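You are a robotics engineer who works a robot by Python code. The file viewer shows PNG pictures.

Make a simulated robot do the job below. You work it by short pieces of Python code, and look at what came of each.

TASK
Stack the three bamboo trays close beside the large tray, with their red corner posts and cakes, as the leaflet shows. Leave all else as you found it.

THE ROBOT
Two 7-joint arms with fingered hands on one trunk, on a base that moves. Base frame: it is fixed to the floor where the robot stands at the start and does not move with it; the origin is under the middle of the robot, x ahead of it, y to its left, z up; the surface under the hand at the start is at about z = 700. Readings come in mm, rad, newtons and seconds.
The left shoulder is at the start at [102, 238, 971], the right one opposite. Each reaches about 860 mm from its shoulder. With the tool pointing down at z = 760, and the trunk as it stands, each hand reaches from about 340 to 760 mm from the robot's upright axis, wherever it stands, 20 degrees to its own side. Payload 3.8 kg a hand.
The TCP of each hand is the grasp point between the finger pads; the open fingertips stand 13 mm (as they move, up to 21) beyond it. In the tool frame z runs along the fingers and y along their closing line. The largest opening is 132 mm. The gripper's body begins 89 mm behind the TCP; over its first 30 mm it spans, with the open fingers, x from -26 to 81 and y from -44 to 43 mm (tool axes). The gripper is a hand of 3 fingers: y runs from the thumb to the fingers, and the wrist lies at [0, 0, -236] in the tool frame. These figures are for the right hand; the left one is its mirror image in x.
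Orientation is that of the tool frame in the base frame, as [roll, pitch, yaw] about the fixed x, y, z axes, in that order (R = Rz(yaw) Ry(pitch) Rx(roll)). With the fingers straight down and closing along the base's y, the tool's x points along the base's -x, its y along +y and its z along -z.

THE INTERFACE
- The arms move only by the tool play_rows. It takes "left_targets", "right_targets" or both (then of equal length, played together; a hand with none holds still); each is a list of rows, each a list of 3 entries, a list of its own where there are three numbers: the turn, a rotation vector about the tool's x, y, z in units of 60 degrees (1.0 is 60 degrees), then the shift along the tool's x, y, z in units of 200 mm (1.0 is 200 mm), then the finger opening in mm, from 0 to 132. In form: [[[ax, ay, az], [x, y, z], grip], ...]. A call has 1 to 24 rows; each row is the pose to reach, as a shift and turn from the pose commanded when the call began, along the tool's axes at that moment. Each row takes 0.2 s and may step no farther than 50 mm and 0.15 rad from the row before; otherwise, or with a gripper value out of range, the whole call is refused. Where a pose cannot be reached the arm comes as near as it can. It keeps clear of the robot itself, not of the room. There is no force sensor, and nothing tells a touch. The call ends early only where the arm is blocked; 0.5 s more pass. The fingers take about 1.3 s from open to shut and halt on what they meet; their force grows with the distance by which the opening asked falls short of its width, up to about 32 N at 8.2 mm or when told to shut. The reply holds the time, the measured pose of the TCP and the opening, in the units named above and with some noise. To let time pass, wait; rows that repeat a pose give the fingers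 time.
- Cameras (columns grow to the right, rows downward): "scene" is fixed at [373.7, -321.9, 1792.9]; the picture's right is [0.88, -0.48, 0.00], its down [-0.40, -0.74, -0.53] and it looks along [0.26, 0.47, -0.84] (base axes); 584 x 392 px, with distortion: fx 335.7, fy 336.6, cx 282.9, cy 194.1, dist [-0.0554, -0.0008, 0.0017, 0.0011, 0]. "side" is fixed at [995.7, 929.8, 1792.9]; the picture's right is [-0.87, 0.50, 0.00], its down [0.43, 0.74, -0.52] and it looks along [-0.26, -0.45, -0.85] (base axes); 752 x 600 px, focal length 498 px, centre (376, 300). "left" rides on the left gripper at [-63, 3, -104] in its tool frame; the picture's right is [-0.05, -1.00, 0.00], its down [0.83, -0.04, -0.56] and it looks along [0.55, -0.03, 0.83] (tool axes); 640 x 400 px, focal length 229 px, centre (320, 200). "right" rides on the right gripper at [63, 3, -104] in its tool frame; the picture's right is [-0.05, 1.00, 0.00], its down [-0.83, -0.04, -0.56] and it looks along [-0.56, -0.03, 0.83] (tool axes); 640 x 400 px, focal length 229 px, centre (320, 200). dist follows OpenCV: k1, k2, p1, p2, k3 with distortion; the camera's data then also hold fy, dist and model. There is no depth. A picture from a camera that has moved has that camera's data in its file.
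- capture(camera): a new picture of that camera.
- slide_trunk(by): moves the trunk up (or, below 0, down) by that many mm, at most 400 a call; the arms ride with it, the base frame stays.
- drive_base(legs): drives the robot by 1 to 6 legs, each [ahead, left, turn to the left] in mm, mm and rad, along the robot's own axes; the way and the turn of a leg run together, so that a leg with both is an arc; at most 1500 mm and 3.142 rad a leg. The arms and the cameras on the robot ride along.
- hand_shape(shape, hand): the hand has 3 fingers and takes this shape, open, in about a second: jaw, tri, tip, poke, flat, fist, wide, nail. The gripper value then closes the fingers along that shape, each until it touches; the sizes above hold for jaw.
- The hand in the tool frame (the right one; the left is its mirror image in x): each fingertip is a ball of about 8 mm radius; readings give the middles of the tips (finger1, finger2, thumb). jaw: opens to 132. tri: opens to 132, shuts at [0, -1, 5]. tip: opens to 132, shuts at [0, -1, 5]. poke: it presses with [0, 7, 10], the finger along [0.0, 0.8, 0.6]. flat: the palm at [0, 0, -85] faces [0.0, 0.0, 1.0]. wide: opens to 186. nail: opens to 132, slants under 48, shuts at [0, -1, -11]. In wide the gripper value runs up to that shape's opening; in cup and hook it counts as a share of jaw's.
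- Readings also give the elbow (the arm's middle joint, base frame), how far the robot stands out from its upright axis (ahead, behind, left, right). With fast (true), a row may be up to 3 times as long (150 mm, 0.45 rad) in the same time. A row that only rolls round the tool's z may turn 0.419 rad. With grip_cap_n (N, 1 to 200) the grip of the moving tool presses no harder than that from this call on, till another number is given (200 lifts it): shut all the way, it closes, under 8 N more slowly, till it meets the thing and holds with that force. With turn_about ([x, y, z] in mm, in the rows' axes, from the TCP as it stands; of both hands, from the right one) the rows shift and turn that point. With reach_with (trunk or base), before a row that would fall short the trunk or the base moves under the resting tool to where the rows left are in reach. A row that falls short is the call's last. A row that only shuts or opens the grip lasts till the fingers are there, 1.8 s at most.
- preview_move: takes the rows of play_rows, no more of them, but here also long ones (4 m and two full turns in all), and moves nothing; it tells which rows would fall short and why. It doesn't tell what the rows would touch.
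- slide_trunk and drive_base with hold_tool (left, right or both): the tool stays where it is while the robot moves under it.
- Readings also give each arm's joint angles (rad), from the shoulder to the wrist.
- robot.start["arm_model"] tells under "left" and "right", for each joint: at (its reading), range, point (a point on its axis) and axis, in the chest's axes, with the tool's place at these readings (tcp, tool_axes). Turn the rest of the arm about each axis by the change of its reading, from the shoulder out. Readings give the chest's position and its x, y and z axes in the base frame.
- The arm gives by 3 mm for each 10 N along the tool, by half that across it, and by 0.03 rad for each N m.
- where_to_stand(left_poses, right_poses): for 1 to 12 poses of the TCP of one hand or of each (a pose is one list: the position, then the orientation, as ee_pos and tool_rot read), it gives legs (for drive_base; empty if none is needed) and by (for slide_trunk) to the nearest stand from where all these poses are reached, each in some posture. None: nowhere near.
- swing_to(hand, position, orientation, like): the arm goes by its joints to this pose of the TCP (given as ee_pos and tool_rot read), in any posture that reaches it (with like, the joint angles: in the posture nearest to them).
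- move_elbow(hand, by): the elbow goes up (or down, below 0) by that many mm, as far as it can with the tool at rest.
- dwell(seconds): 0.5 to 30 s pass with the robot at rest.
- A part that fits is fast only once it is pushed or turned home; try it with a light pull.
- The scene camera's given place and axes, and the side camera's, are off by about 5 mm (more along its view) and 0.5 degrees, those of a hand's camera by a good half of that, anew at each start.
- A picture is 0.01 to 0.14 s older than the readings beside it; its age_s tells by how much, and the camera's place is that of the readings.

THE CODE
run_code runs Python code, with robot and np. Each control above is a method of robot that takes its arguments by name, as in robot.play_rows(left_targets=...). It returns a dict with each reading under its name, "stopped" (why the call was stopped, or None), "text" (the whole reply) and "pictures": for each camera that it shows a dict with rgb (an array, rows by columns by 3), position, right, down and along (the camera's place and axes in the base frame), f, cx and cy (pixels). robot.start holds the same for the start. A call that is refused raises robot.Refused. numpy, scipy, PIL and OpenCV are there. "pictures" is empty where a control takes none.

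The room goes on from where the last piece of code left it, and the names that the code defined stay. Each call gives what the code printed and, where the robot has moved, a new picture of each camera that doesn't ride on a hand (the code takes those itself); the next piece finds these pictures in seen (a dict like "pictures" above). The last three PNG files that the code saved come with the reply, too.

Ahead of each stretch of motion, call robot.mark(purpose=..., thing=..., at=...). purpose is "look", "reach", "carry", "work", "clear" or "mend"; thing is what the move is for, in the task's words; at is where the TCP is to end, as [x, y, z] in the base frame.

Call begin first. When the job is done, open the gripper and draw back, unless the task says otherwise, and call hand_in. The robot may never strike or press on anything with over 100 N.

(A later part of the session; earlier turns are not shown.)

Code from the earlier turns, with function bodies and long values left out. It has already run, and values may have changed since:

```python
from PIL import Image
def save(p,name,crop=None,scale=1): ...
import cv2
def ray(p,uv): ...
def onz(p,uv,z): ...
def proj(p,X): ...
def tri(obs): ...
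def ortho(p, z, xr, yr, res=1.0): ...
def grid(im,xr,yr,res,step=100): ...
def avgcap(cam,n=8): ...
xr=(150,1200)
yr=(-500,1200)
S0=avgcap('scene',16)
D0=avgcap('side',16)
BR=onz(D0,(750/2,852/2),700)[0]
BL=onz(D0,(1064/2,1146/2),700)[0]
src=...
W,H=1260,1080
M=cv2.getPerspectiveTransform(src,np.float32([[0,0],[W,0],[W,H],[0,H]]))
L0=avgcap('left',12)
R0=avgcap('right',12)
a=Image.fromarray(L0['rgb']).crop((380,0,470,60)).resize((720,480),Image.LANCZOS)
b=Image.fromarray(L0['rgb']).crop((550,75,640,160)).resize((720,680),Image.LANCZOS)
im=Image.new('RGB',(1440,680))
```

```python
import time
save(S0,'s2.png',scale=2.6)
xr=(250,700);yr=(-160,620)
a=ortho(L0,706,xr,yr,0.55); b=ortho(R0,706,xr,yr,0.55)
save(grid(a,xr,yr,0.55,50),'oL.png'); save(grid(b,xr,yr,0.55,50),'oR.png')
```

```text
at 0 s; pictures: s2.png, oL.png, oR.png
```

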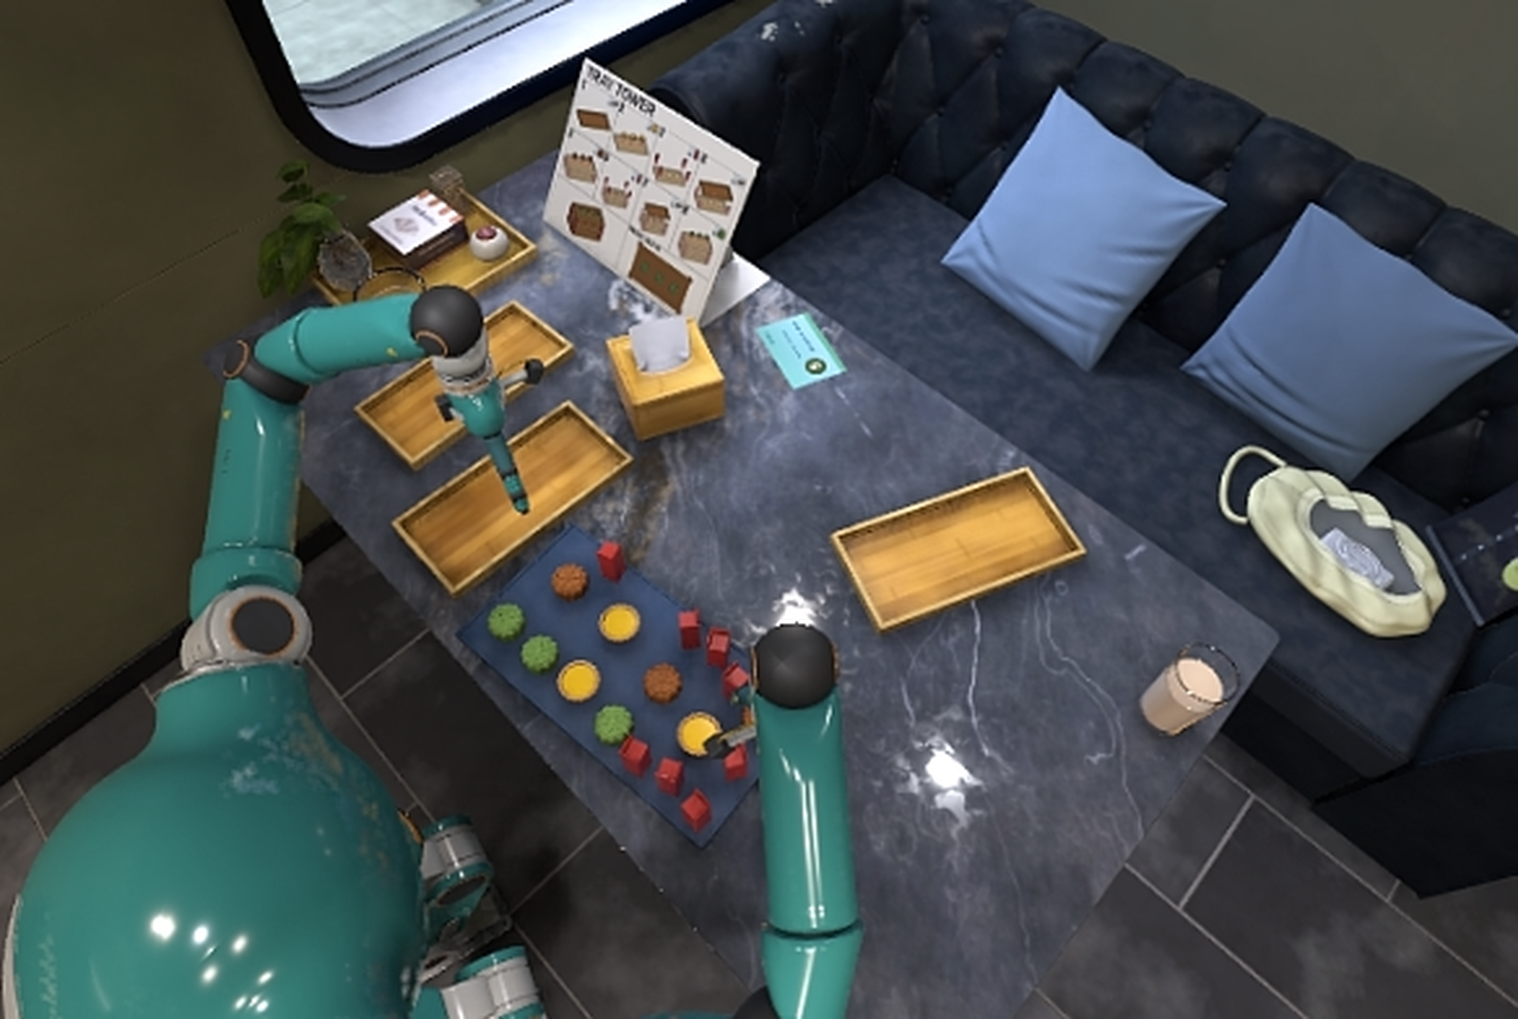

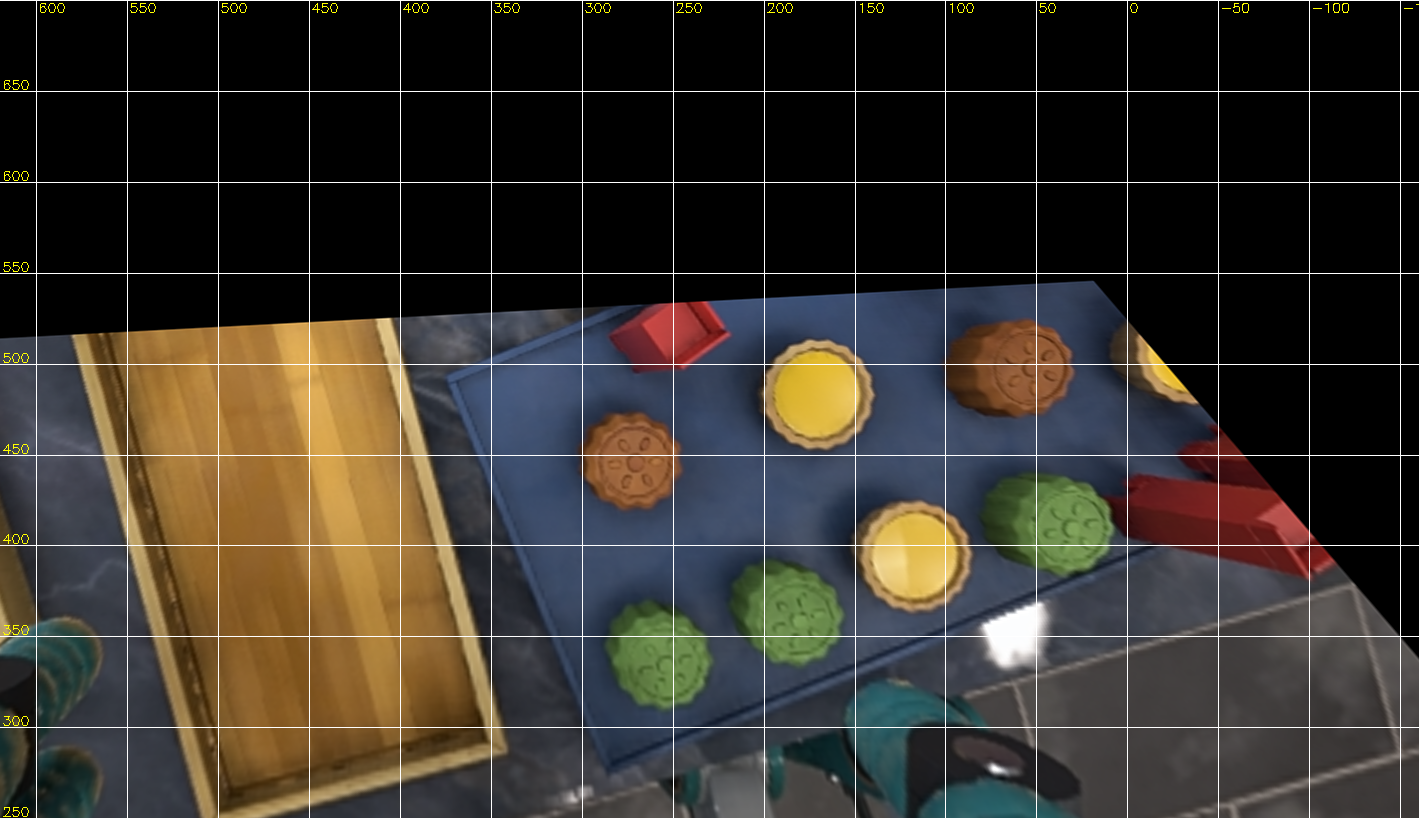

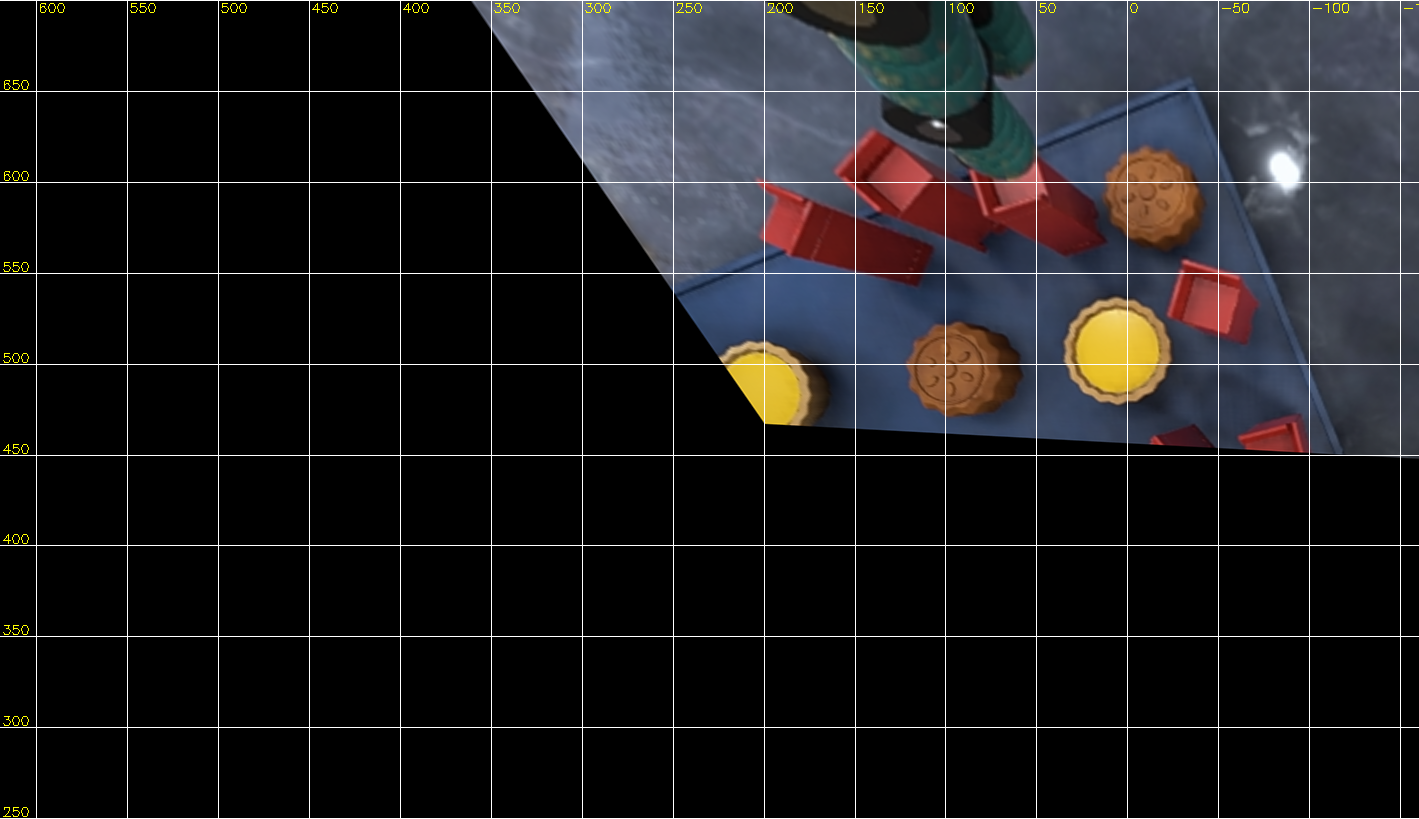

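```python
lib = r'''
import numpy as np, cv2
from PIL import Image
from scipy.spatial.transform import Rotation as Rot
from scipy.optimize import least_squares
from scipy.ndimage import map_coordinates, gaussian_filter, gaussian_filter1d
def Rz(a): return Rot.from_rotvec([0,0,a]).as_matrix()
def RV(v): return Rot.from_rotvec(v).as_matrix()
def T(R=np.eye(3),p=(0,0,0)):
    M=np.eye(4); M[:3,:3]=R; M[:3,3]=p; return M
def app(M,X): return np.asarray(X,float)@M[:3,:3].T+M[:3,3]
def inv(M): return np.linalg.inv(M)
def camT(p):
    R=np.stack([p['right'],p['down'],p['along']],1); U,_,V=np.linalg.svd(R); return T(U@V,p['position'])
def withT(p,M):
    q=dict(p); q['right'],q['down'],q['along']=M[:3,0],M[:3,1],M[:3,2]; q['position']=M[:3,3]; return q
def d6(c): return T(RV(np.asarray(c[3:6])/1000.),c[:3])   # mm, mrad
def corr(p,c): return withT(p,camT(p)@d6(c))
def box(lo,hi):
    N=np.vstack([np.eye(3),-np.eye(3)]); return (N,np.r_[hi,-np.array(lo,float)])
def loop(P): return [(P[i],P[(i+1)%len(P)]) for i in range(len(P))]
def rect(a,b,z): return [[a,b,z],[-a,b,z],[-a,-b,z],[a,-b,z]]
def tray_model(s):
    L,W,h,t,f=s; a,b=L/2,W/2
    E=loop(rect(a,b,h))+loop(rect(a-t,b-t,h))+loop(rect(a,b,0))+loop(rect(a-t,b-t,f))
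    P=[box([-a,-b,0],[a,b,f]),box([a-t,-b,0],[a,b,h]),box([-a,-b,0],[-a+t,b,h]),box([-a,b-t,0],[a,b,h]),box([-a,-b,0],[a,-b+t,h])]
    return np.array(E,float),P
def hidden(o,X,pieces,M,eps=0.35):
    Mi=inv(M); o=app(Mi,o); X=app(Mi,X); d=X-o; hid=np.zeros(len(X),bool)
    for N,c in pieces:
        c=c-eps*np.linalg.norm(N,axis=1)
        den=d@N.T; num=c-N@o
        with np.errstate(divide='ignore',invalid='ignore'): t=num/den
        tin=np.where(den<0,t,-1e9).max(1); tout=np.where(den>0,t,1e9).min(1)
        hid|=(tin<tout)&(tin<1)&(tout>0)
    return hid
'''
exec(lib)
def sample_edges(p,E,P,M,step=3,end=1.5,use=None,occ=(),mask=None):
    out=[]
    h,w=p['rgb'].shape[:2]
    for i,(a,b) in enumerate(E):
        if use is not None and i not in use: continue
        Xs=app(M,a+np.linspace(0,1,200)[:,None]*(b-a))
        dep=(Xs-p['position'])@p['along']
        uv=proj(p,Xs); ok=(dep>15)&(uv[:,0]>3)&(uv[:,0]<w-4)&(uv[:,1]>3)&(uv[:,1]<h-4)
        if 'dist' in p:
            ok&=((Xs-p['position'])@p['along'])/np.linalg.norm(Xs-p['position'],axis=1)>0.6
        if ok.sum()<3: continue
        ss=np.linspace(0,1,200)[ok]; uv=uv[ok]
        cl=np.r_[0,np.cumsum(np.linalg.norm(np.diff(uv,axis=0),axis=1))]
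        if cl[-1]<2*end+0.5: continue
        n=max(1,int((cl[-1]-2*end)/step)+1)
        s=np.interp(np.linspace(end,cl[-1]-end,n) if n>1 else [cl[-1]/2],cl,ss)
        X=app(M,a+s[:,None]*(b-a))
        vis=~hidden(p['position'],X,P,M)
        for P2,M2 in occ: vis&=~hidden(p['position'],X,P2,M2)
        uv=proj(p,X)
        if mask is not None: vis&=~mask[np.round(uv[:,1]).astype(int),np.round(uv[:,0]).astype(int)]
        tg=proj(p,app(M,a+(s[:,None]+1e-3)*(b-a)))-uv; tg/=np.linalg.norm(tg,axis=1,keepdims=True)
        for k in np.where(vis)[0]: out.append((i,s[k],uv[k,0],uv[k,1],-tg[k,1],tg[k,0]))
    return np.array(out).reshape(-1,6)
def find_edges(p,S,rng=2.0,minG=6,img=None):
    if len(S)==0: return np.zeros((0,7))
    im=(p['rgb'].astype(float) if img is None else img)
    if im.ndim==2: im=im[...,None]
    ts=np.arange(-rng-1,rng+1.01,0.125)
    n=S[:,4:6]; tg=np.stack([n[:,1],-n[:,0]],1)
    prof=0
    for o in (-1,0,1):
        P=S[:,None,2:4]+ts[None,:,None]*n[:,None,:]+o*tg[:,None,:]
        prof=prof+np.stack([map_coordinates(im[...,c],[P[...,1],P[...,0]],order=3,mode='nearest') for c in range(im.shape[2])],-1)/3
    g=np.linalg.norm(gaussian_filter1d(prof,3,axis=1,order=1,mode='nearest')*8,axis=-1)
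    pk=(g[:,1:-1]>=g[:,:-2])&(g[:,1:-1]>g[:,2:])&(np.abs(ts[1:-1])<=rng)
    sc=np.where(pk,g[:,1:-1]*np.exp(-0.5*(ts[1:-1]/(0.8*rng))**2),0)
    j=sc.argmax(1)+1; r=np.arange(len(S)); G=g[r,j]
    den=g[r,j-1]-2*G+g[r,j+1]; off=ts[j]+0.125*0.5*(g[r,j-1]-g[r,j+1])/np.where(np.abs(den)>1e-9,den,-1e-9)
    ok=(sc.max(1)>0)&(G>minG)
    out=np.c_[S[:,:2],S[:,2:4]+off[:,None]*n,n,G]
    return out[ok]
def edge_res(p,E,M,F):
    i=F[:,0].astype(int); X=app(M,E[i,0]+F[:,1:2]*(E[i,1]-E[i,0]))
    return ((proj(p,X)-F[:,2:4])*F[:,4:6]).sum(1)
def overlay(p,items,name=None,crop=None,scale=4,pts=None,side=False,mask=None):
    h,w=p['rgb'].shape[:2]
    if crop is None: crop=(0,0,w,h)
    crop=tuple(int(c) for c in crop)
    im0=np.array(Image.fromarray(p['rgb']).crop(crop).resize((int((crop[2]-crop[0])*scale),int((crop[3]-crop[1])*scale)),Image.BICUBIC)); im=im0.copy()
    f=lambda uv:(uv-crop[:2]+0.5)*scale-0.5
    for k,(E,P,M) in enumerate(items):
        S=sample_edges(p,E,P,M,step=4/scale,end=0.01,occ=[(b,c) for j,(a,b,c) in enumerate(items) if j!=k],mask=mask)
        for q in f(S[:,2:4]): cv2.circle(im,(int(q[0]*16),int(q[1]*16)),10,(0,255,255),-1,cv2.LINE_AA,4)
    if pts is not None:
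        for q in f(np.array(pts).reshape(-1,2)): cv2.circle(im,(int(q[0]*16),int(q[1]*16)),24,(255,0,255),-1,cv2.LINE_AA,4)
    if side: im=np.hstack([im0,im])
    if name: Image.fromarray(im).save(name)
    return im
def px(u,v,scale,x0=0,y0=0): return (x0+(u+0.5)/scale-0.5, y0+(v+0.5)/scale-0.5)
# hand-picked points
obs={
 'mat_fl':[('L',px(628,75,2)),('D',px(947,1015,7,300,135)),('S',px(568,526,2.6))],
 'mat_nl':[('L',px(722,392,2)),('D',px(1252,636,7,300,135)),('S',px(457,635,2.6))],
 'mat_fr':[('R',px(750,371,2)),('D',px(66,478,7,300,135))],
 'B_nr':[('L',px(657,379,2)),('D',px(975,481,2)),('S',px(454,594,2.6))],
 'B_nl':[('L',px(469,412,2)),('D',px(1072,546,2)),('S',px(392,522,2.6))],
 'B_fl':[('D',px(909,708,2)),('S',px(568,401,2.6))],
 'B_fr':[('D',px(812,627,2)),('S',px(634,459,2.6))],
 'A_nl':[('L',px(163,390,2)),('D',px(1197,693,2)),('S',px(354,408,2.6))],
 'A_fl':[('D',px(1043,896,2)),('S',px(513,300,2.6))],
 'A_fr':[('D',px(922,805,2)),('S',px(575,345,2.6))],
 'A_nr':[('D',px(1083,620,2)),('S',px(413,468,2.6))],
 'C_nr':[('R',px(785,491,2)),('D',px(547,458,2)),('S',px(881,630,2.6))],
 'C_fr':[('R',px(721,691,2)),('D',px(305,529,2)),('S',px(1087,550,2.6))],
 'C_fl':[('D',px(332,622,2)),('S',px(1029,467,2.6))],
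 'C_nl':[('D',px(584,543,2)),('S',px(831,537,2.6))],
 'br2':[('L',px(1160,102,2)),('R',px(1036,228,5,310,0))],
 'br1':[('L',px(783,175,2)),('D',px(905,762,7,300,135)),('S',px(569,579,2.6))],
 'y3':[('R',px(570,303,5,310,0)),('D',px(424,362,7,300,135)),('S',px(699,734,2.6))],
 'y1':[('L',px(960,113,2)),('D',px(705,640,7,300,135)),('S',px(620,622,2.6))],
 'y2':[('L',px(978,263,2)),('D',px(810,482,7,300,135)),('S',px(578,681,2.6))],
}
P0={'L':L0,'R':R0,'D':D0,'S':S0}; names=list(obs); cn=list(P0)
X0=np.array([tri([(P0[c],uv) for c,uv in obs[k]])[0] for k in names])
sg={'L':[3,3,3,5,5,5],'R':[3,3,3,5,5,5],'D':[5,5,10,9,9,9],'S':[5,5,10,9,9,9]}
def res(v):
    C={c:corr(P0[c],v[6*i:6*i+6]) for i,c in enumerate(cn)}; X=v[24:].reshape(-1,3); r=[]
    for k,x in zip(names,X):
        for c,uv in obs[k]: r+=list((proj(C[c],x)[0]-uv)/0.4)
    for i,c in enumerate(cn): r+=list(v[6*i:6*i+6]/sg[c])
    return np.array(r)
s=least_squares(res,np.r_[np.zeros(24),X0.ravel()],loss='soft_l1')
np.set_printoptions(precision=2,suppress=True,linewidth=160)
CC={c:s.x[6*i:6*i+6] for i,c in enumerate(cn)}; print(CC, np.sqrt(np.mean(s.fun**2)))
PT=dict(zip(names,s.x[24:].reshape(-1,3)))
for k in names: print(k,PT[k])
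for t in 'ABC':
    q=[PT[t+'_'+c] for c in ['nr','nl','fl','fr']]; print(t,[round(np.linalg.norm(q[i]-q[(i+1)%4]),1) for i in range(4)],np.mean(q,0))
```

```text
{'L': array([-1.26, -3.1 ,  8.47,  0.35, -0.52, -0.49]), 'R': array([-0.38,  1.26, -6.28, -0.2 ,  2.76, -1.65]), 'D': array([ 0.29, -2.26,  3.76,  0.36,  3.4 ,  3.56]), 'S': array([ 2.75, -1.47, -3.69,  4.18,  4.52,  8.27])} 1.014280067102423
mat_fl [490.82 374.94 705.19]
mat_nl [280.63 288.14 707.38]
mat_fr [657.04 -31.84 707.56]
B_nr [296.78 344.36 716.2 ]
B_nl [256.64 497.44 718.56]
B_fl [573.88 581.15 717.25]
B_fr [614.78 428.44 716.98]
A_nl [265.29 739.18 717.97]
A_fl [578.72 835.8  719.37]
A_fr [630.77 687.05 717.39]
A_nr [310.81 588.27 707.37]
C_nr [784.35   8.77 708.24]
C_fr [1112.92  -33.45  721.52]
C_fl [1128.01  121.89  720.6 ]
C_nl [804.48 167.24 713.87]
br2 [493.83  85.85 731.06]
br1 [447.   280.53 726.71]
y3 [502.46   1.48 724.17]
y1 [482.85 188.63 725.79]
y2 [400.87 138.77 724.23]
A [np.float64(158.0), np.float64(328.0), np.float64(157.6), np.float64(335.0)] [446.4  712.57 715.52]
B [np.float64(158.3), np.float64(328.1), np.float64(158.1), np.float64(328.9)] [435.52 462.85 717.25]
C [np.float64(159.8), np.float64(326.8), np.float64(156.1), np.float64(331.5)] [957.44  66.11 716.06]
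at 0 s; pictures: none, as the robot has not moved
```

```python
def tealmask(p,dil=4):
    im=p['rgb'].astype(float); r,g,b=im[...,0],im[...,1],im[...,2]
    m=((g>r*1.35+4)&(g>b*0.8)&(b>g*0.7)).astype(np.uint8)
    m=cv2.morphologyEx(m,cv2.MORPH_OPEN,np.ones((2,2),np.uint8))
    m=cv2.morphologyEx(m,cv2.MORPH_CLOSE,np.ones((15,15),np.uint8))
    return cv2.dilate(m,np.ones((2*dil+1,2*dil+1),np.uint8))>0
tp={}
for t in 'ABC':
    q=np.array([PT[t+'_'+c] for c in ['nr','nl','fl','fr']]); d=q[2]+q[3]-q[0]-q[1]
    tp[t]=np.r_[q.mean(0)[:2],np.arctan2(d[1],d[0])]
ts=np.array([330,159,22,7,4.]); zt=697.
CCv=np.concatenate([CC[c] for c in cn])
masks={c:tealmask(P0[c]) for c in cn}
masks['S'][100:200,150:215]=True
def TM(q,z): return T(Rz(q[2]),[q[0],q[1],z])
C={c:corr(P0[c],CCv[6*i:6*i+6]) for i,c in enumerate(cn)}
E,P=tray_model(ts)
it=[(E,P,TM(tp[t],zt)) for t in 'ABC']
overlay(C['L'],it,'a.png',crop=(0,0,340,220),scale=4)
overlay(C['D'],it,'b.png',crop=(395,230,610,460),scale=5)
a=overlay(C['R'],it,crop=(345,235,455,355),scale=6); b=overlay(C['D'],it,crop=(145,210,305,330),scale=6)
save(np.hstack([a,b]),'c.png')
```

```text
at 0 s; pictures: a.png, b.png, c.png
```

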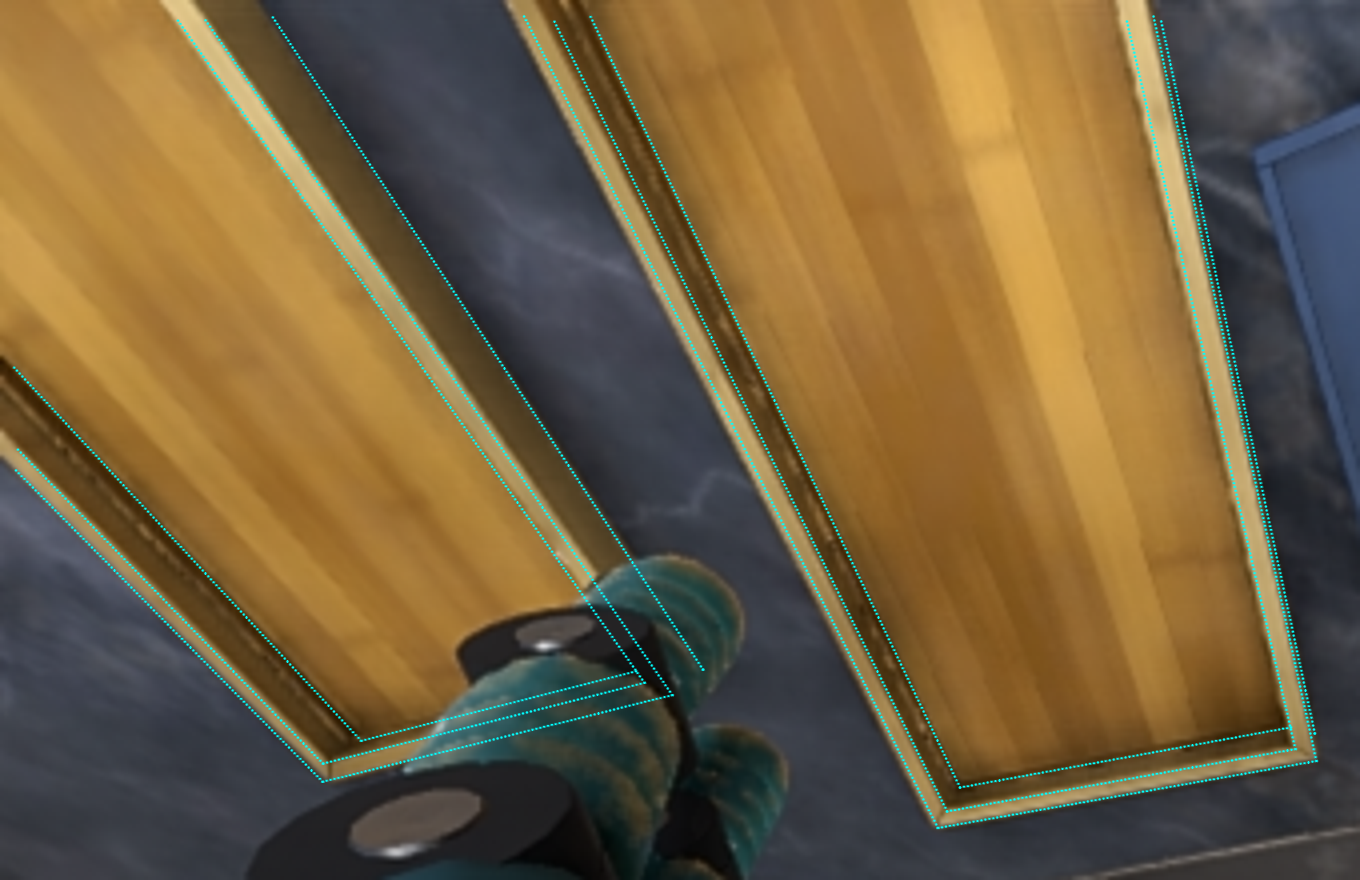

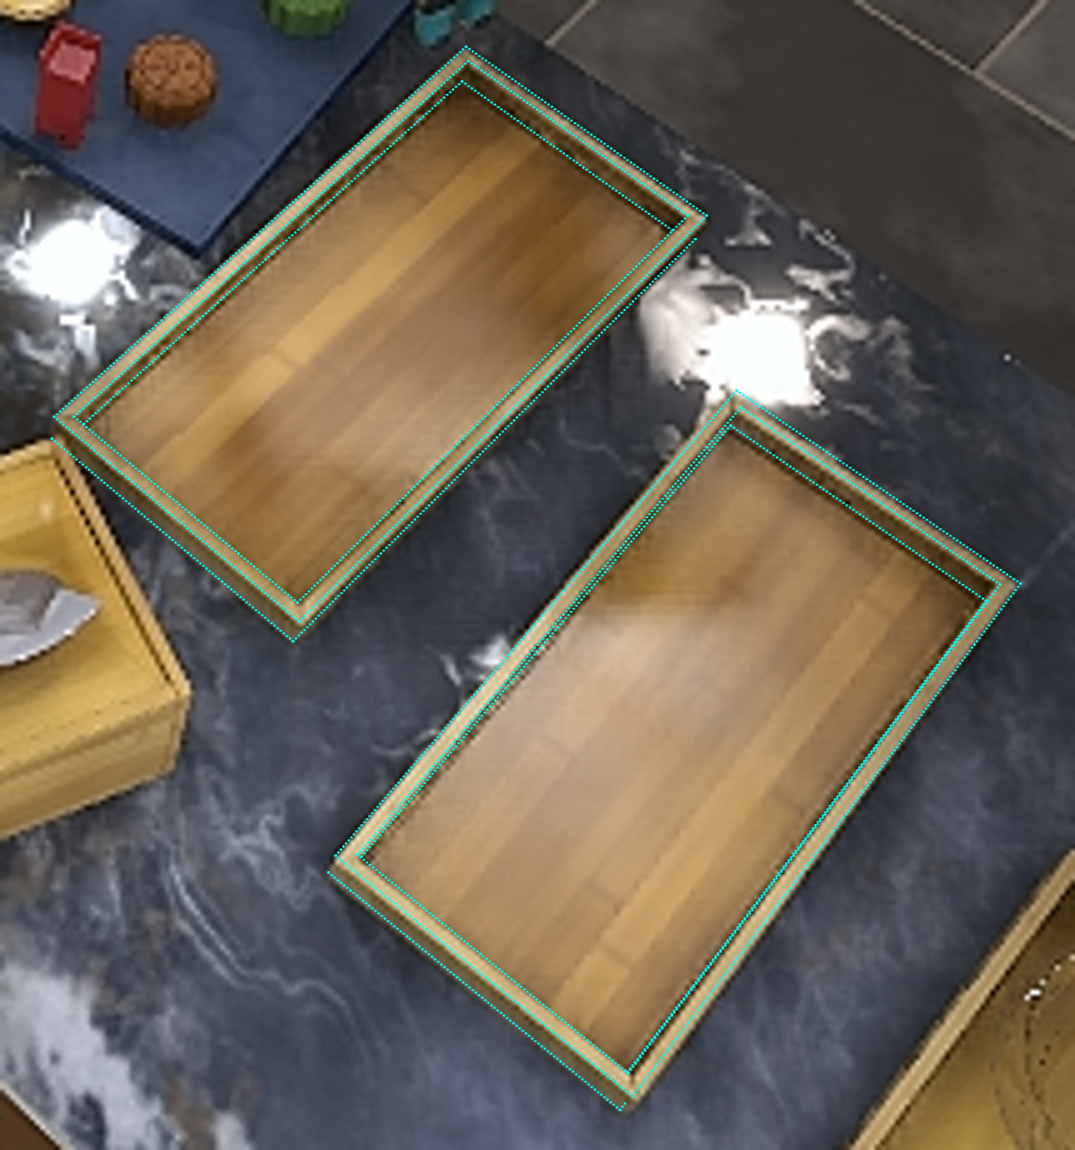

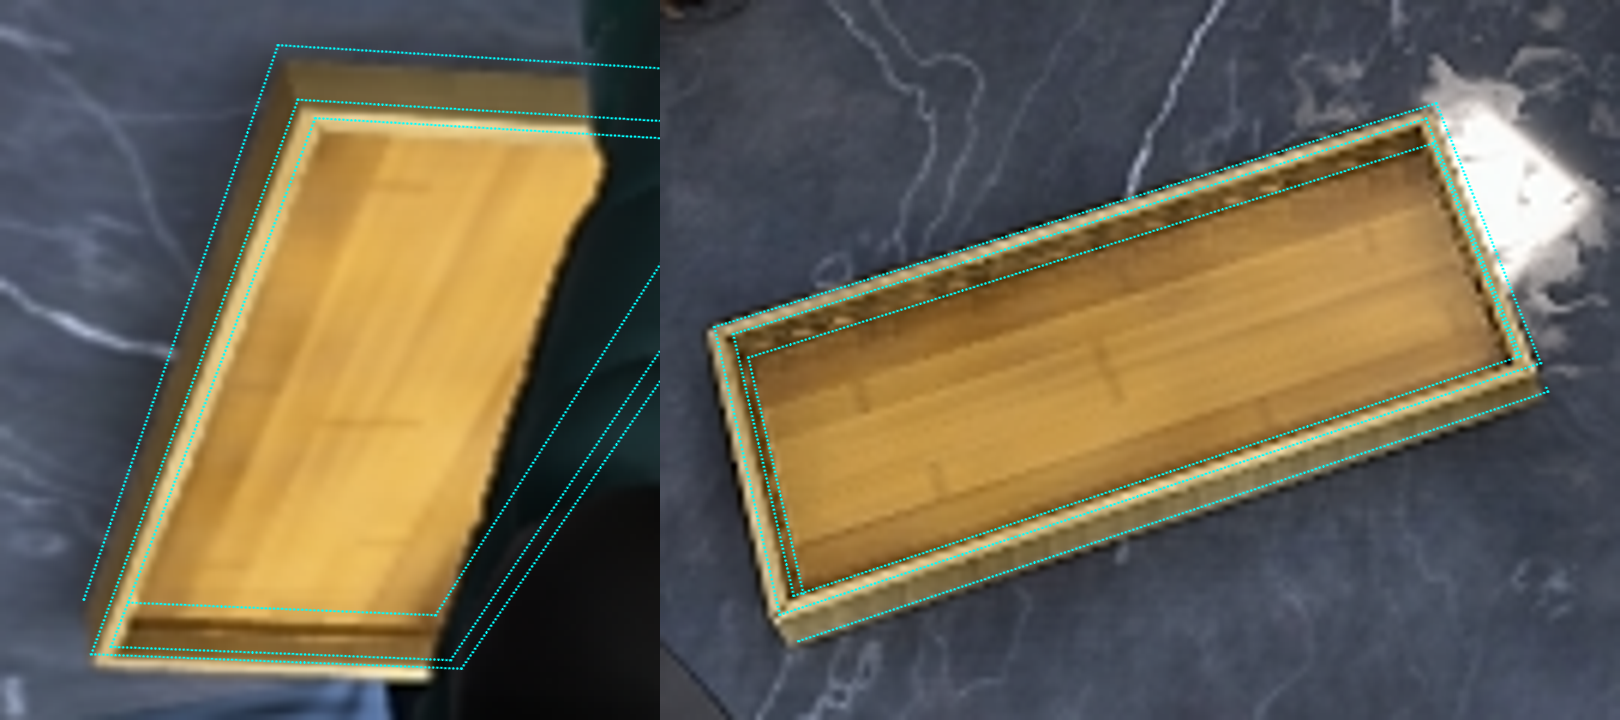

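```python
AM=robot.start['arm_model']
def chestT(r): return T(np.array(r['chest axes']).T,r['chest position'])
def toolT(r,h): return T(Rot.from_euler('xyz',r[h+'_tool_rot']).as_matrix(),r[h+'_ee_pos'])
def rotm(a,t):
    K=np.array([[0,-a[2],a[1]],[a[2],0,-a[0]],[-a[1],a[0],0]]); return np.eye(3)+np.sin(t)*K+(1-np.cos(t))*K@K
AMn={h:dict(at=np.array(AM[h]['at']),pt=np.array(AM[h]['point']),ax=np.array(AM[h]['axis'])/np.linalg.norm(AM[h]['axis'],axis=1,keepdims=True),rg=np.array(AM[h]['range']),M=T(Rot.from_matrix(np.array(AM[h]['tool_axes']).T).as_matrix(),AM[h]['tcp'])) for h in AM}
def fk(h,q,full=False):
    m=AMn[h]; R=np.eye(3); p=np.zeros(3); pts=[];axs=[]
    for i in range(7):
        pts.append(R@m['pt'][i]+p); axs.append(R@m['ax'][i])
        Ri=rotm(m['ax'][i],q[i]-m['at'][i]); p=R@(m['pt'][i]-Ri@m['pt'][i])+p; R=R@Ri
    M=T(R,p)@m['M']
    return (M,np.array(pts),np.array(axs)) if full else M
def ik(h,Mc,q0,it=60):
    m=AMn[h]; q=np.array(q0,float); lo,hi=m['rg'][:,0],m['rg'][:,1]
    for k in range(it):
        M,pts,axs=fk(h,q,True)
        e=np.r_[(Mc[:3,3]-M[:3,3])/200,Rot.from_matrix(Mc[:3,:3]@M[:3,:3].T).as_rotvec()]
        if np.linalg.norm(e)<1e-3: break
        J=np.vstack([np.cross(axs,M[:3,3]-pts).T/200,axs.T]); free=np.ones(7)
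        for _ in range(3):
            Jf=J*free; dq=Jf.T@np.linalg.solve(Jf@Jf.T+1e-3*np.eye(6),e)
            bad=((q<=lo+1e-6)&(dq<0))|((q>=hi-1e-6)&(dq>0))
            if not bad.any(): break
            free[bad]=0
        dq*=min(1,0.3/np.abs(dq).max()); q=np.clip(q+dq,lo,hi)
    return q,np.linalg.norm(e)
def down(p,yaw,tilt=0):
    # yaw: turn about base z from the start orientation; tilt>0: fingers lean toward the hand's 'ahead'
    return T(Rz(yaw)@RV([0,-tilt,0])@np.diag([-1.,1,-1]),p)
def pose6(M): return [float(v) for v in np.r_[M[:3,3],Rot.from_matrix(M[:3,:3]).as_euler('xyz')]]
r0=robot.start
for h in ['left','right']:
    M,pts,axs=fk(h,r0[h+'_joint angles'],True); print(h,app(chestT(r0),pts),(chestT(r0)@M)[:3,3])
TH=0.275
UN=lambda u,n: np.array([u*np.cos(TH)-n*np.sin(TH),u*np.sin(TH)+n*np.cos(TH)])
un=lambda p: np.array([p[0]*np.cos(TH)+p[1]*np.sin(TH),-p[0]*np.sin(TH)+p[1]*np.cos(TH)])
for t in 'ABC': print(t,tp[t],un(tp[t]))
print('table edge',[un(x) for x in onz(C['D'],[px(1400,742,2),px(1195,606,2),px(597,200,2),px(1492,808,2),px(147,468,2)],697)])
print('large tray',[un(x) for x in onz(C['D'],[px(1221,800,2),px(1042,1033,2)],730)], tri([(C['D'],px(1042,1033,2)),(C['S'],px(537,246,2.6))]))
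print('plant',tri([(C['D'],px(1372,772,2)),(C['S'],px(266,298,2.6))]), 'vase',tri([(C['D'],px(1375,955,2)),(C['S'],px(338,250,2.6))]))
print('tissue',tri([(C['D'],px(698,676,2)),(C['S'],px(724,378,2.6))]),tri([(C['D'],px(866,737,2)),(C['S'],px(606,341,2.6))]))
print('wall', [un(x) for x in onz(C['L'],[px(535,620,2),px(425,460,2)],0)],[un(x) for x in onz(C['S'],[px(0,785,2.6),px(335,545,2.6)],0)])
print('wheel',onz(C['D'],[px(850,365,2)],150),onz(C['S'],[px(470,822,2.6),px(525,955,2.6)],200))
for tl in (0,0.3,0.5):
    print(tl,robot.where_to_stand(right_poses=[pose6(down([957,66,712],-0.13,tl))]))
    print(tl,robot.where_to_stand(left_poses=[pose6(down([957,66,712],-0.13,tl))]))
```

```text
left [[  76.29  173.6   967.33]
 [ 102.9   237.2   970.51]
 [ 130.53  328.9   983.97]
 [ 218.63  533.5  1030.87]
 [ 295.16  493.91 1081.06]
 [ 422.35  362.19 1167.34]
 [ 422.28  362.17 1112.28]] [422.26 362.11 930.94]
right [[  76.29 -174.2   967.33]
 [ 107.19 -234.5   980.66]
 [ 195.68 -273.43  982.27]
 [ 412.8  -339.86  998.61]
 [ 475.06 -273.58 1039.35]
 [ 550.25 -106.47 1125.29]
 [ 550.35 -106.48 1070.26]] [ 550.45 -106.52  888.92]
A [446.4  712.57   0.3 ] [623.12 564.58]
B [435.52 462.85   0.26] [544.84 327.19]
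C [957.44  66.11  -0.13] [ 939.42 -196.36]
table edge [array([331.41, 847.43]), array([333.58, 572.8 ]), array([ 326.28, -593.1 ]), array([336.42, 959.82]), array([1154.18, -606.76])]
large tray [array([563.03, 727.97]), array([900.13, 724.39])] (array([666.11, 942.17, 721.89]), [1.1, 1.1])
plant (array([223.66, 921.52, 818.71]), [15.0, 15.0]) vase (array([ 345.96, 1053.64,  767.94]), [4.6, 4.6])
tissue (array([784.64, 449.46, 785.98]), [0.5, 0.5]) (array([660.87, 607.77, 784.6 ]), [0.4, 0.4])
wall [array([-1032.73,  1012.54]), array([-171.2 , 1041.89])] [array([-517.74, 1010.26]), array([ 320.61, 1003.01])]
wheel [[ -25.15 -371.04  150.  ]] [[132.36 216.57 200.  ]
 [136.67 -30.65 200.  ]]
0 {'stopped': None, 'text': 'legs: [[300.0, 150.0, 0.0], [0.0, 0.0, 0.524]]\nby: 100.0', 'legs': [[300.0, 150.0, 0.0], [0.0, 0.0, 0.524]], 'by': 100.0, 'pictures': {}}
0 {'stopped': None, 'text': 'legs: [[300.0, -150.0, 0.0], [0.0, 0.0, -0.262]]\nby: 0.0', 'legs': [[300.0, -150.0, 0.0], [0.0, 0.0, -0.262]], 'by': 0.0, 'pictures': {}}
0.3 {'stopped': None, 'text': 'legs: [[225.0, 75.0, 0.0], [0.0, 0.0, 0.524]]\nby: 0.0', 'legs': [[225.0, 75.0, 0.0], [0.0, 0.0, 0.524]], 'by': 0.0, 'pictures': {}}
0.3 {'stopped': None, 'text': 'legs: [[300.0, -150.0, 0.0]]\nby: 0.0', 'legs': [[300.0, -150.0, 0.0]], 'by': 0.0, 'pictures': {}}
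0.5 {'stopped': None, 'text': 'legs: [[225.0, 150.0, 0.0], [0.0, 0.0, 0.262]]\nby: 0.0', 'legs': [[225.0, 150.0, 0.0], [0.0, 0.0, 0.262]], 'by': 0.0, 'pictures': {}}
0.5 {'stopped': None, 'text': 'legs: [[225.0, 0.0, 0.0], [0.0, 0.0, -0.262]]\nby: 0.0', 'legs': [[225.0, 0.0, 0.0], [0.0, 0.0, -0.262]], 'by': 0.0, 'pictures': {}}
at 0 s; pictures: scene, side
```

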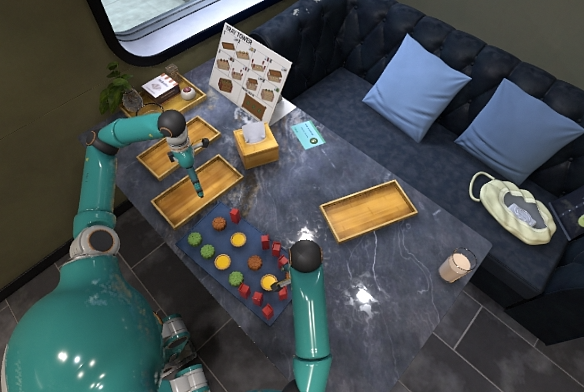

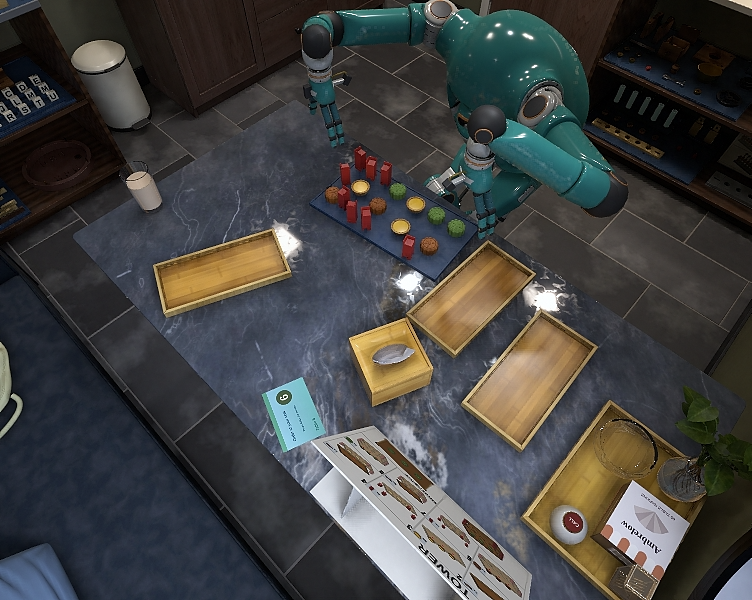

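```python
items={'y1':(482.9,188.6),'y2':(400.9,138.8),'y3':(502.5,1.5),'b1':(447,280.5),'b2':(493.8,85.9),'b3':(586,-12),'g1':(350,270),'g2':(374,205),'g3':(418,75),
 'P1':(512,270),'P2':(555,120),'P3':(578,75),'P4':(575,32),'P5':(525,-52),'P6':(418,10),'P7':(442,-35),'P8':(452,-85)}
TW=np.array([623,604.])
corn={k:UN(TW[0]+a*157,TW[1]+b*72) for k,(a,b) in dict(nr=(-1,-1),nl=(-1,1),fl=(1,1),fr=(1,-1)).items()}
base0=T(Rz(0.004),[-1.6,-4.8,0])
def standT(su,sn,hd):
    h=TH+hd; s=UN(su,sn); p=s-Rz(h)[:2,:2]@[103,240]
    return T(Rz(h),[p[0],p[1],0])
chest_in_base=inv(base0)@chestT(r0)
qL=np.array(r0['left_joint angles'])
def reach(B,p,dz=0):
    Ch=T(p=[0,0,dz])@B@chest_in_base; sh=app(Ch,AMn['left']['pt'][1]); az=np.arctan2(p[1]-sh[1],p[0]-sh[0])
    M=down(p,az+0.9); q,e=ik('left',inv(Ch)@M,qL,100); return M,q,e
for su,sn,hd in [(290,350,-0.7),(270,380,-0.7),(260,390,-0.8),(280,370,-0.9)]:
    B=standT(su,sn,hd); print('stand',su,sn,hd,B[:2,3],un(B[:2,3]))
    tg=[(k,np.r_[v,760 if k[0]=='P' else 718]) for k,v in items.items()]+[(k+str(z),np.r_[v,z]) for k,v in corn.items() for z in (770,870)]
    out=[]
    for k,p in tg:
        M,q,e=reach(B,p)
        w=robot.where_to_stand(left_poses=[pose6(base0@inv(B)@M)])
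        ok=(w.get('legs')==[] )
        if e>2e-3 or not ok or w.get('by'): out.append((k,round(e,3),w['text'].replace('\n',' ')))
    for o in out: print('   ',o)
```

```text
stand 290 350 -0.7 [ -8.73 239.42] [ 56.61 232.79]
    ('y3', np.float64(0.0), 'legs: [[75.0, 0.0, 0.0]] by: 0.0')
    ('b3', np.float64(0.0), 'legs: [[75.0, -75.0, 0.0]] by: 0.0')
    ('g1', np.float64(0.087), 'legs: [] by: 0.0')
    ('P3', np.float64(0.0), 'legs: [[75.0, 0.0, 0.0]] by: 0.0')
    ('P4', np.float64(0.0), 'legs: [[75.0, 0.0, 0.0]] by: 0.0')
    ('P5', np.float64(0.0), 'legs: [[75.0, -75.0, 0.0]] by: 0.0')
    ('P7', np.float64(0.001), 'legs: [[0.0, -75.0, 0.0]] by: 0.0')
    ('P8', np.float64(0.001), 'legs: [[75.0, -75.0, 0.0]] by: 0.0')
    ('nr770', np.float64(0.46), 'legs: [] by: 0.0')
    ('nr870', np.float64(0.478), 'legs: [] by: 0.0')
    ('fl770', np.float64(0.0), 'legs: [[75.0, 75.0, 0.0]] by: 0.0')
    ('fl870', np.float64(0.0), 'legs: [[0.0, 150.0, 0.0]] by: 0.0')
    ('fr770', np.float64(0.0), 'legs: [[0.0, 75.0, 0.0]] by: 0.0')
    ('fr870', np.float64(0.001), 'legs: [[0.0, 75.0, 0.0]] by: 0.0')
stand 270 380 -0.7 [-36.13 262.86] [ 36.61 262.79]
    ('y3', np.float64(0.0), 'legs: [[0.0, 0.0, -0.262]] by: 0.0')
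    ('b3', np.float64(0.0), 'legs: [[150.0, -75.0, 0.0]] by: 0.0')
    ('P2', np.float64(0.0), 'legs: [[75.0, 0.0, 0.0]] by: 0.0')
    ('P3', np.float64(0.0), 'legs: [[75.0, 0.0, 0.0]] by: 0.0')
    ('P4', np.float64(0.0), 'legs: [[75.0, -75.0, 0.0]] by: 0.0')
    ('P5', np.float64(0.001), 'legs: [[150.0, -75.0, 0.0]] by: 0.0')
    ('P6', np.float64(0.0), 'legs: [] by: -100.0')
    ('P7', np.float64(0.0), 'legs: [[0.0, 0.0, -0.262]] by: 0.0')
    ('P8', np.float64(0.001), 'legs: [[75.0, -75.0, 0.0]] by: -100.0')
    ('nr770', np.float64(0.374), 'legs: [] by: 0.0')
    ('nr870', np.float64(0.344), 'legs: [] by: 0.0')
    ('nl770', np.float64(0.081), 'legs: [] by: 0.0')
    ('nl870', np.float64(0.1), 'legs: [] by: 0.0')
    ('fl770', np.float64(0.0), 'legs: [[75.0, 75.0, 0.0]] by: 0.0')
    ('fl870', np.float64(0.0), 'legs: [[0.0, 150.0, 0.0]] by: 0.0')
    ('fr770', np.float64(0.0), 'legs: [[75.0, 0.0, 0.0]] by: 0.0')
    ('fr870', np.float64(0.001), 'legs: [[0.0, 75.0, 0.0]] by: 0.0')
stand 260 390 -0.8 [-65.09 289.9 ] [ 16.07 296.68]
    ('y3', np.float64(0.001), 'legs: [[75.0, 0.0, 0.0]] by: 0.0')
    ('b3', np.float64(0.039), 'legs: [[150.0, 0.0, 0.0]] by: 0.0')
    ('P2', np.float64(0.0), 'legs: [[75.0, 0.0, 0.0]] by: 0.0')
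    ('P3', np.float64(0.0), 'legs: [[75.0, 0.0, 0.0]] by: 0.0')
    ('P4', np.float64(0.0), 'legs: [[150.0, 0.0, 0.0]] by: 0.0')
    ('P5', np.float64(0.001), 'legs: [[150.0, 0.0, 0.0]] by: 0.0')
    ('P6', np.float64(0.0), 'legs: [[75.0, 0.0, 0.0]] by: 0.0')
    ('P7', np.float64(0.0), 'legs: [[0.0, 0.0, -0.262]] by: 0.0')
    ('P8', np.float64(0.0), 'legs: [[150.0, -75.0, 0.0]] by: 0.0')
    ('nr770', np.float64(0.402), 'legs: [] by: 0.0')
    ('nr870', np.float64(0.385), 'legs: [] by: 0.0')
    ('nl770', np.float64(0.028), 'legs: [] by: 0.0')
    ('nl870', np.float64(0.533), 'legs: [] by: 0.0')
    ('fl770', np.float64(0.0), 'legs: [[0.0, 150.0, 0.0]] by: 0.0')
    ('fl870', np.float64(0.0), 'legs: [[0.0, 150.0, 0.0]] by: 0.0')
    ('fr770', np.float64(0.0), 'legs: [[0.0, 75.0, 0.0]] by: 0.0')
    ('fr870', np.float64(0.0), 'legs: [[0.0, 75.0, 0.0]] by: 0.0')
stand 280 370 -0.9 [-54.95 297.76] [ 27.98 301.5 ]
    ('y3', np.float64(0.0), 'legs: [[75.0, 0.0, 0.0]] by: 0.0')
    ('b3', np.float64(0.0), 'legs: [[150.0, 0.0, 0.0]] by: 0.0')
    ('g1', np.float64(0.007), 'legs: [] by: 0.0')
    ('P3', np.float64(0.0), 'legs: [[75.0, 0.0, 0.0]] by: 0.0')
    ('P4', np.float64(0.0), 'legs: [[75.0, 0.0, 0.0]] by: 0.0')
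    ('P5', np.float64(0.0), 'legs: [[150.0, 0.0, 0.0]] by: 0.0')
    ('P7', np.float64(0.0), 'legs: [[75.0, 0.0, 0.0]] by: 0.0')
    ('P8', np.float64(0.0), 'legs: [[75.0, -75.0, 0.0]] by: 0.0')
    ('nr770', np.float64(0.512), 'legs: [] by: 0.0')
    ('nr870', np.float64(0.576), 'legs: [] by: 0.0')
    ('nl870', np.float64(0.901), 'legs: [] by: 0.0')
    ('fl770', np.float64(0.001), 'legs: [[0.0, 150.0, 0.0]] by: 0.0')
    ('fl870', np.float64(0.0), 'legs: [[0.0, 150.0, 0.0]] by: 0.0')
    ('fr770', np.float64(0.0), 'legs: [[0.0, 75.0, 0.0]] by: 0.0')
    ('fr870', np.float64(0.0), 'legs: [[0.0, 75.0, 0.0]] by: 0.0')
at 0 s; pictures: scene, side
```

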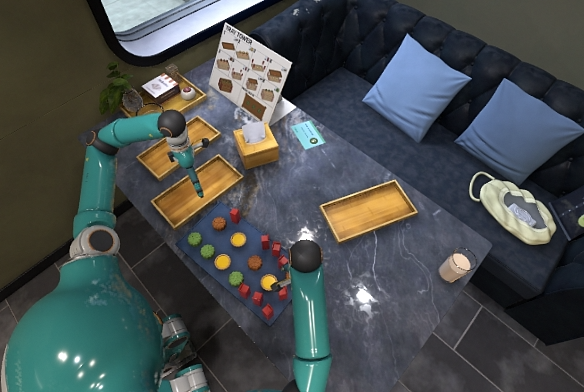

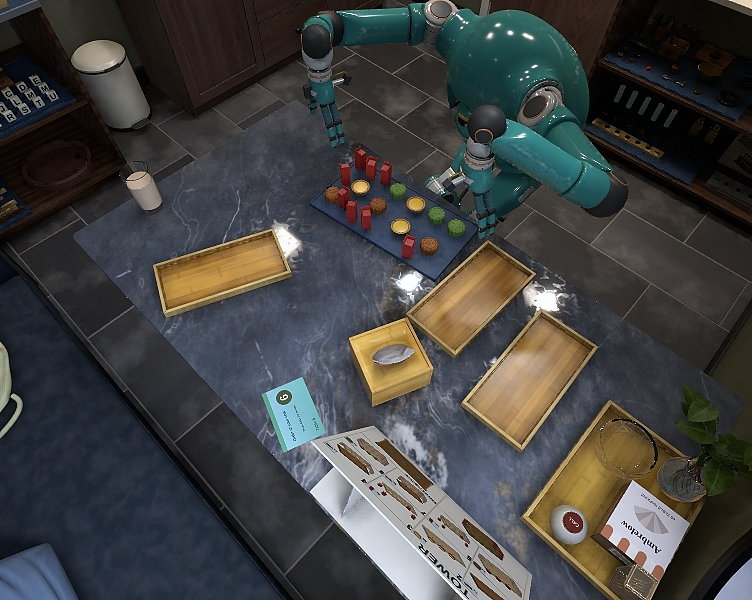

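```python
def seeds(h,n=25):
    rs=np.random.RandomState(0); rg=AMn[h]['rg']; return [np.array(r0[h+'_joint angles'])]+[rg[:,0]+(rg[:,1]-rg[:,0])*(0.15+0.7*rs.rand(7)) for i in range(n)]
for z in (730,870):
    print('z',z); ys=list(range(800,-301,-50)); print('     '+' '.join('%4d'%y for y in ys))
    for x in range(750,99,-50):
        row=[]
        for y in ys:
            az=np.arctan2(y-238,x-102); d=np.hypot(x-102,y-238)
            if d>640: row.append('    '); continue
            M=down([x,y,z],az+0.9)
            q,e=ik('left',inv(chest_in_base)@M,qL,80)
            w=robot.where_to_stand(left_poses=[pose6(base0@M)])
            ok=w.get('legs')==[] and not w.get('by')
            row.append('  '+('i' if e<2e-3 else '.')+('W' if ok else '.'))
        print('%4d '%x+' '.join(row))
```

```text
z 730
      800  750  700  650  600  550  500  450  400  350  300  250  200  150  100   50    0  -50 -100 -150 -200 -250 -300
 750                                                                                                                   
 700                                      ..   i.   i.   i.   i.   i.   i.   i.   i.                                   
 650                            ..   i.   i.   i.   i.   i.   i.   i.   i.   i.   i.   i.   i.                         
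 600                       i.   i.   i.   i.   i.   i.   iW   iW   iW   i.   i.   i.   i.   i.   i.   ..               
 550                  i.   i.   i.   i.   iW   iW   iW   iW   iW   iW   iW   iW   iW   i.   i.   i.   i.   i.          
 500             i.   i.   i.   iW   iW   iW   iW   iW   iW   iW   iW   iW   iW   iW   iW   i.   i.   i.   i.   ..     
 450        i.   i.   i.   iW   iW   iW   iW   iW   iW   iW   iW   iW   iW   iW   iW   iW   iW   i.   i.   i.   i.     
 400   ..   i.   i.   iW   iW   iW   iW   iW   iW   iW   iW   iW   iW   iW   iW   iW   iW   iW   iW   iW   i.   i.   i.
 350   i.   i.   i.   iW   iW   iW   iW   iW   iW   iW   iW   iW   iW   iW   iW   iW   iW   iW   iW   iW   iW   i.   i.
 300   i.   i.   iW   iW   iW   iW   iW   iW   iW   .W   ..   ..   ..   .W   ..   iW   iW   iW   iW   iW   iW   i.   i.
 250   i.   i.   iW   iW   iW   iW   iW   iW   ..   ..   ..   ..   ..   ..   ..   ..   iW   iW   iW   iW   i.   i.   i.
 200   i.   i.   iW   iW   .W   .W   .W   ..   ..   ..   ..   ..   ..   ..   ..   ..   i.   iW   iW   iW   i.   i.   i.
 150   i.   i.   iW   iW   .W   .W   .W   ..   ..   ..   ..   ..   ..   ..   ..   ..   ..   i.   i.   i.   i.   i.   i.
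 100   i.   i.   iW   iW   .W   .W   .W   ..   ..   ..   ..   ..   ..   ..   ..   ..   ..   i.   i.   i.   i.   i.   ..
z 870
      800  750  700  650  600  550  500  450  400  350  300  250  200  150  100   50    0  -50 -100 -150 -200 -250 -300
 750                                                                                                                   
 700                                      ..   ..   i.   i.   i.   i.   i.   i.   ..                                   
 650                            ..   i.   i.   i.   i.   i.   i.   i.   i.   i.   i.   i.   i.                         
 600                       i.   i.   i.   i.   i.   i.   i.   i.   i.   i.   i.   i.   i.   i.   i.   ..               
 550                  i.   i.   i.   i.   i.   iW   iW   iW   iW   iW   iW   iW   iW   i.   i.   i.   i.   ..          
 500             i.   i.   i.   i.   iW   iW   iW   iW   iW   iW   iW   iW   iW   iW   iW   i.   i.   i.   i.   ..     
 450        ..   i.   i.   i.   iW   iW   iW   iW   iW   iW   iW   iW   iW   iW   iW   iW   iW   iW   i.   i.   i.     
 400   ..   i.   i.   i.   iW   iW   iW   iW   iW   iW   iW   iW   iW   iW   iW   iW   iW   iW   iW   i.   i.   i.   i.
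 350   ..   i.   i.   iW   iW   iW   iW   iW   iW   iW   iW   iW   iW   iW   iW   iW   iW   iW   iW   iW   i.   i.   i.
 300   i.   i.   i.   iW   iW   iW   iW   iW   iW   iW   iW   .W   .W   .W   iW   iW   iW   iW   iW   iW   iW   i.   i.
 250   i.   i.   iW   iW   .W   .W   .W   iW   iW   ..   ..   ..   ..   ..   ..   iW   iW   iW   iW   iW   i.   i.   i.
 200   i.   i.   .W   .W   .W   .W   .W   .W   ..   ..   ..   ..   ..   ..   ..   ..   iW   iW   iW   iW   i.   i.   i.
 150   i.   i.   .W   .W   .W   .W   .W   .W   ..   ..   ..   ..   ..   ..   ..   ..   i.   i.   i.   i.   i.   i.   i.
 100   i.   ..   iW   .W   .W   .W   .W   ..   ..   ..   ..   ..   ..   ..   ..   ..   i.   i.   i.   i.   i.   i.   i.
at 0 s; pictures: scene, side
```

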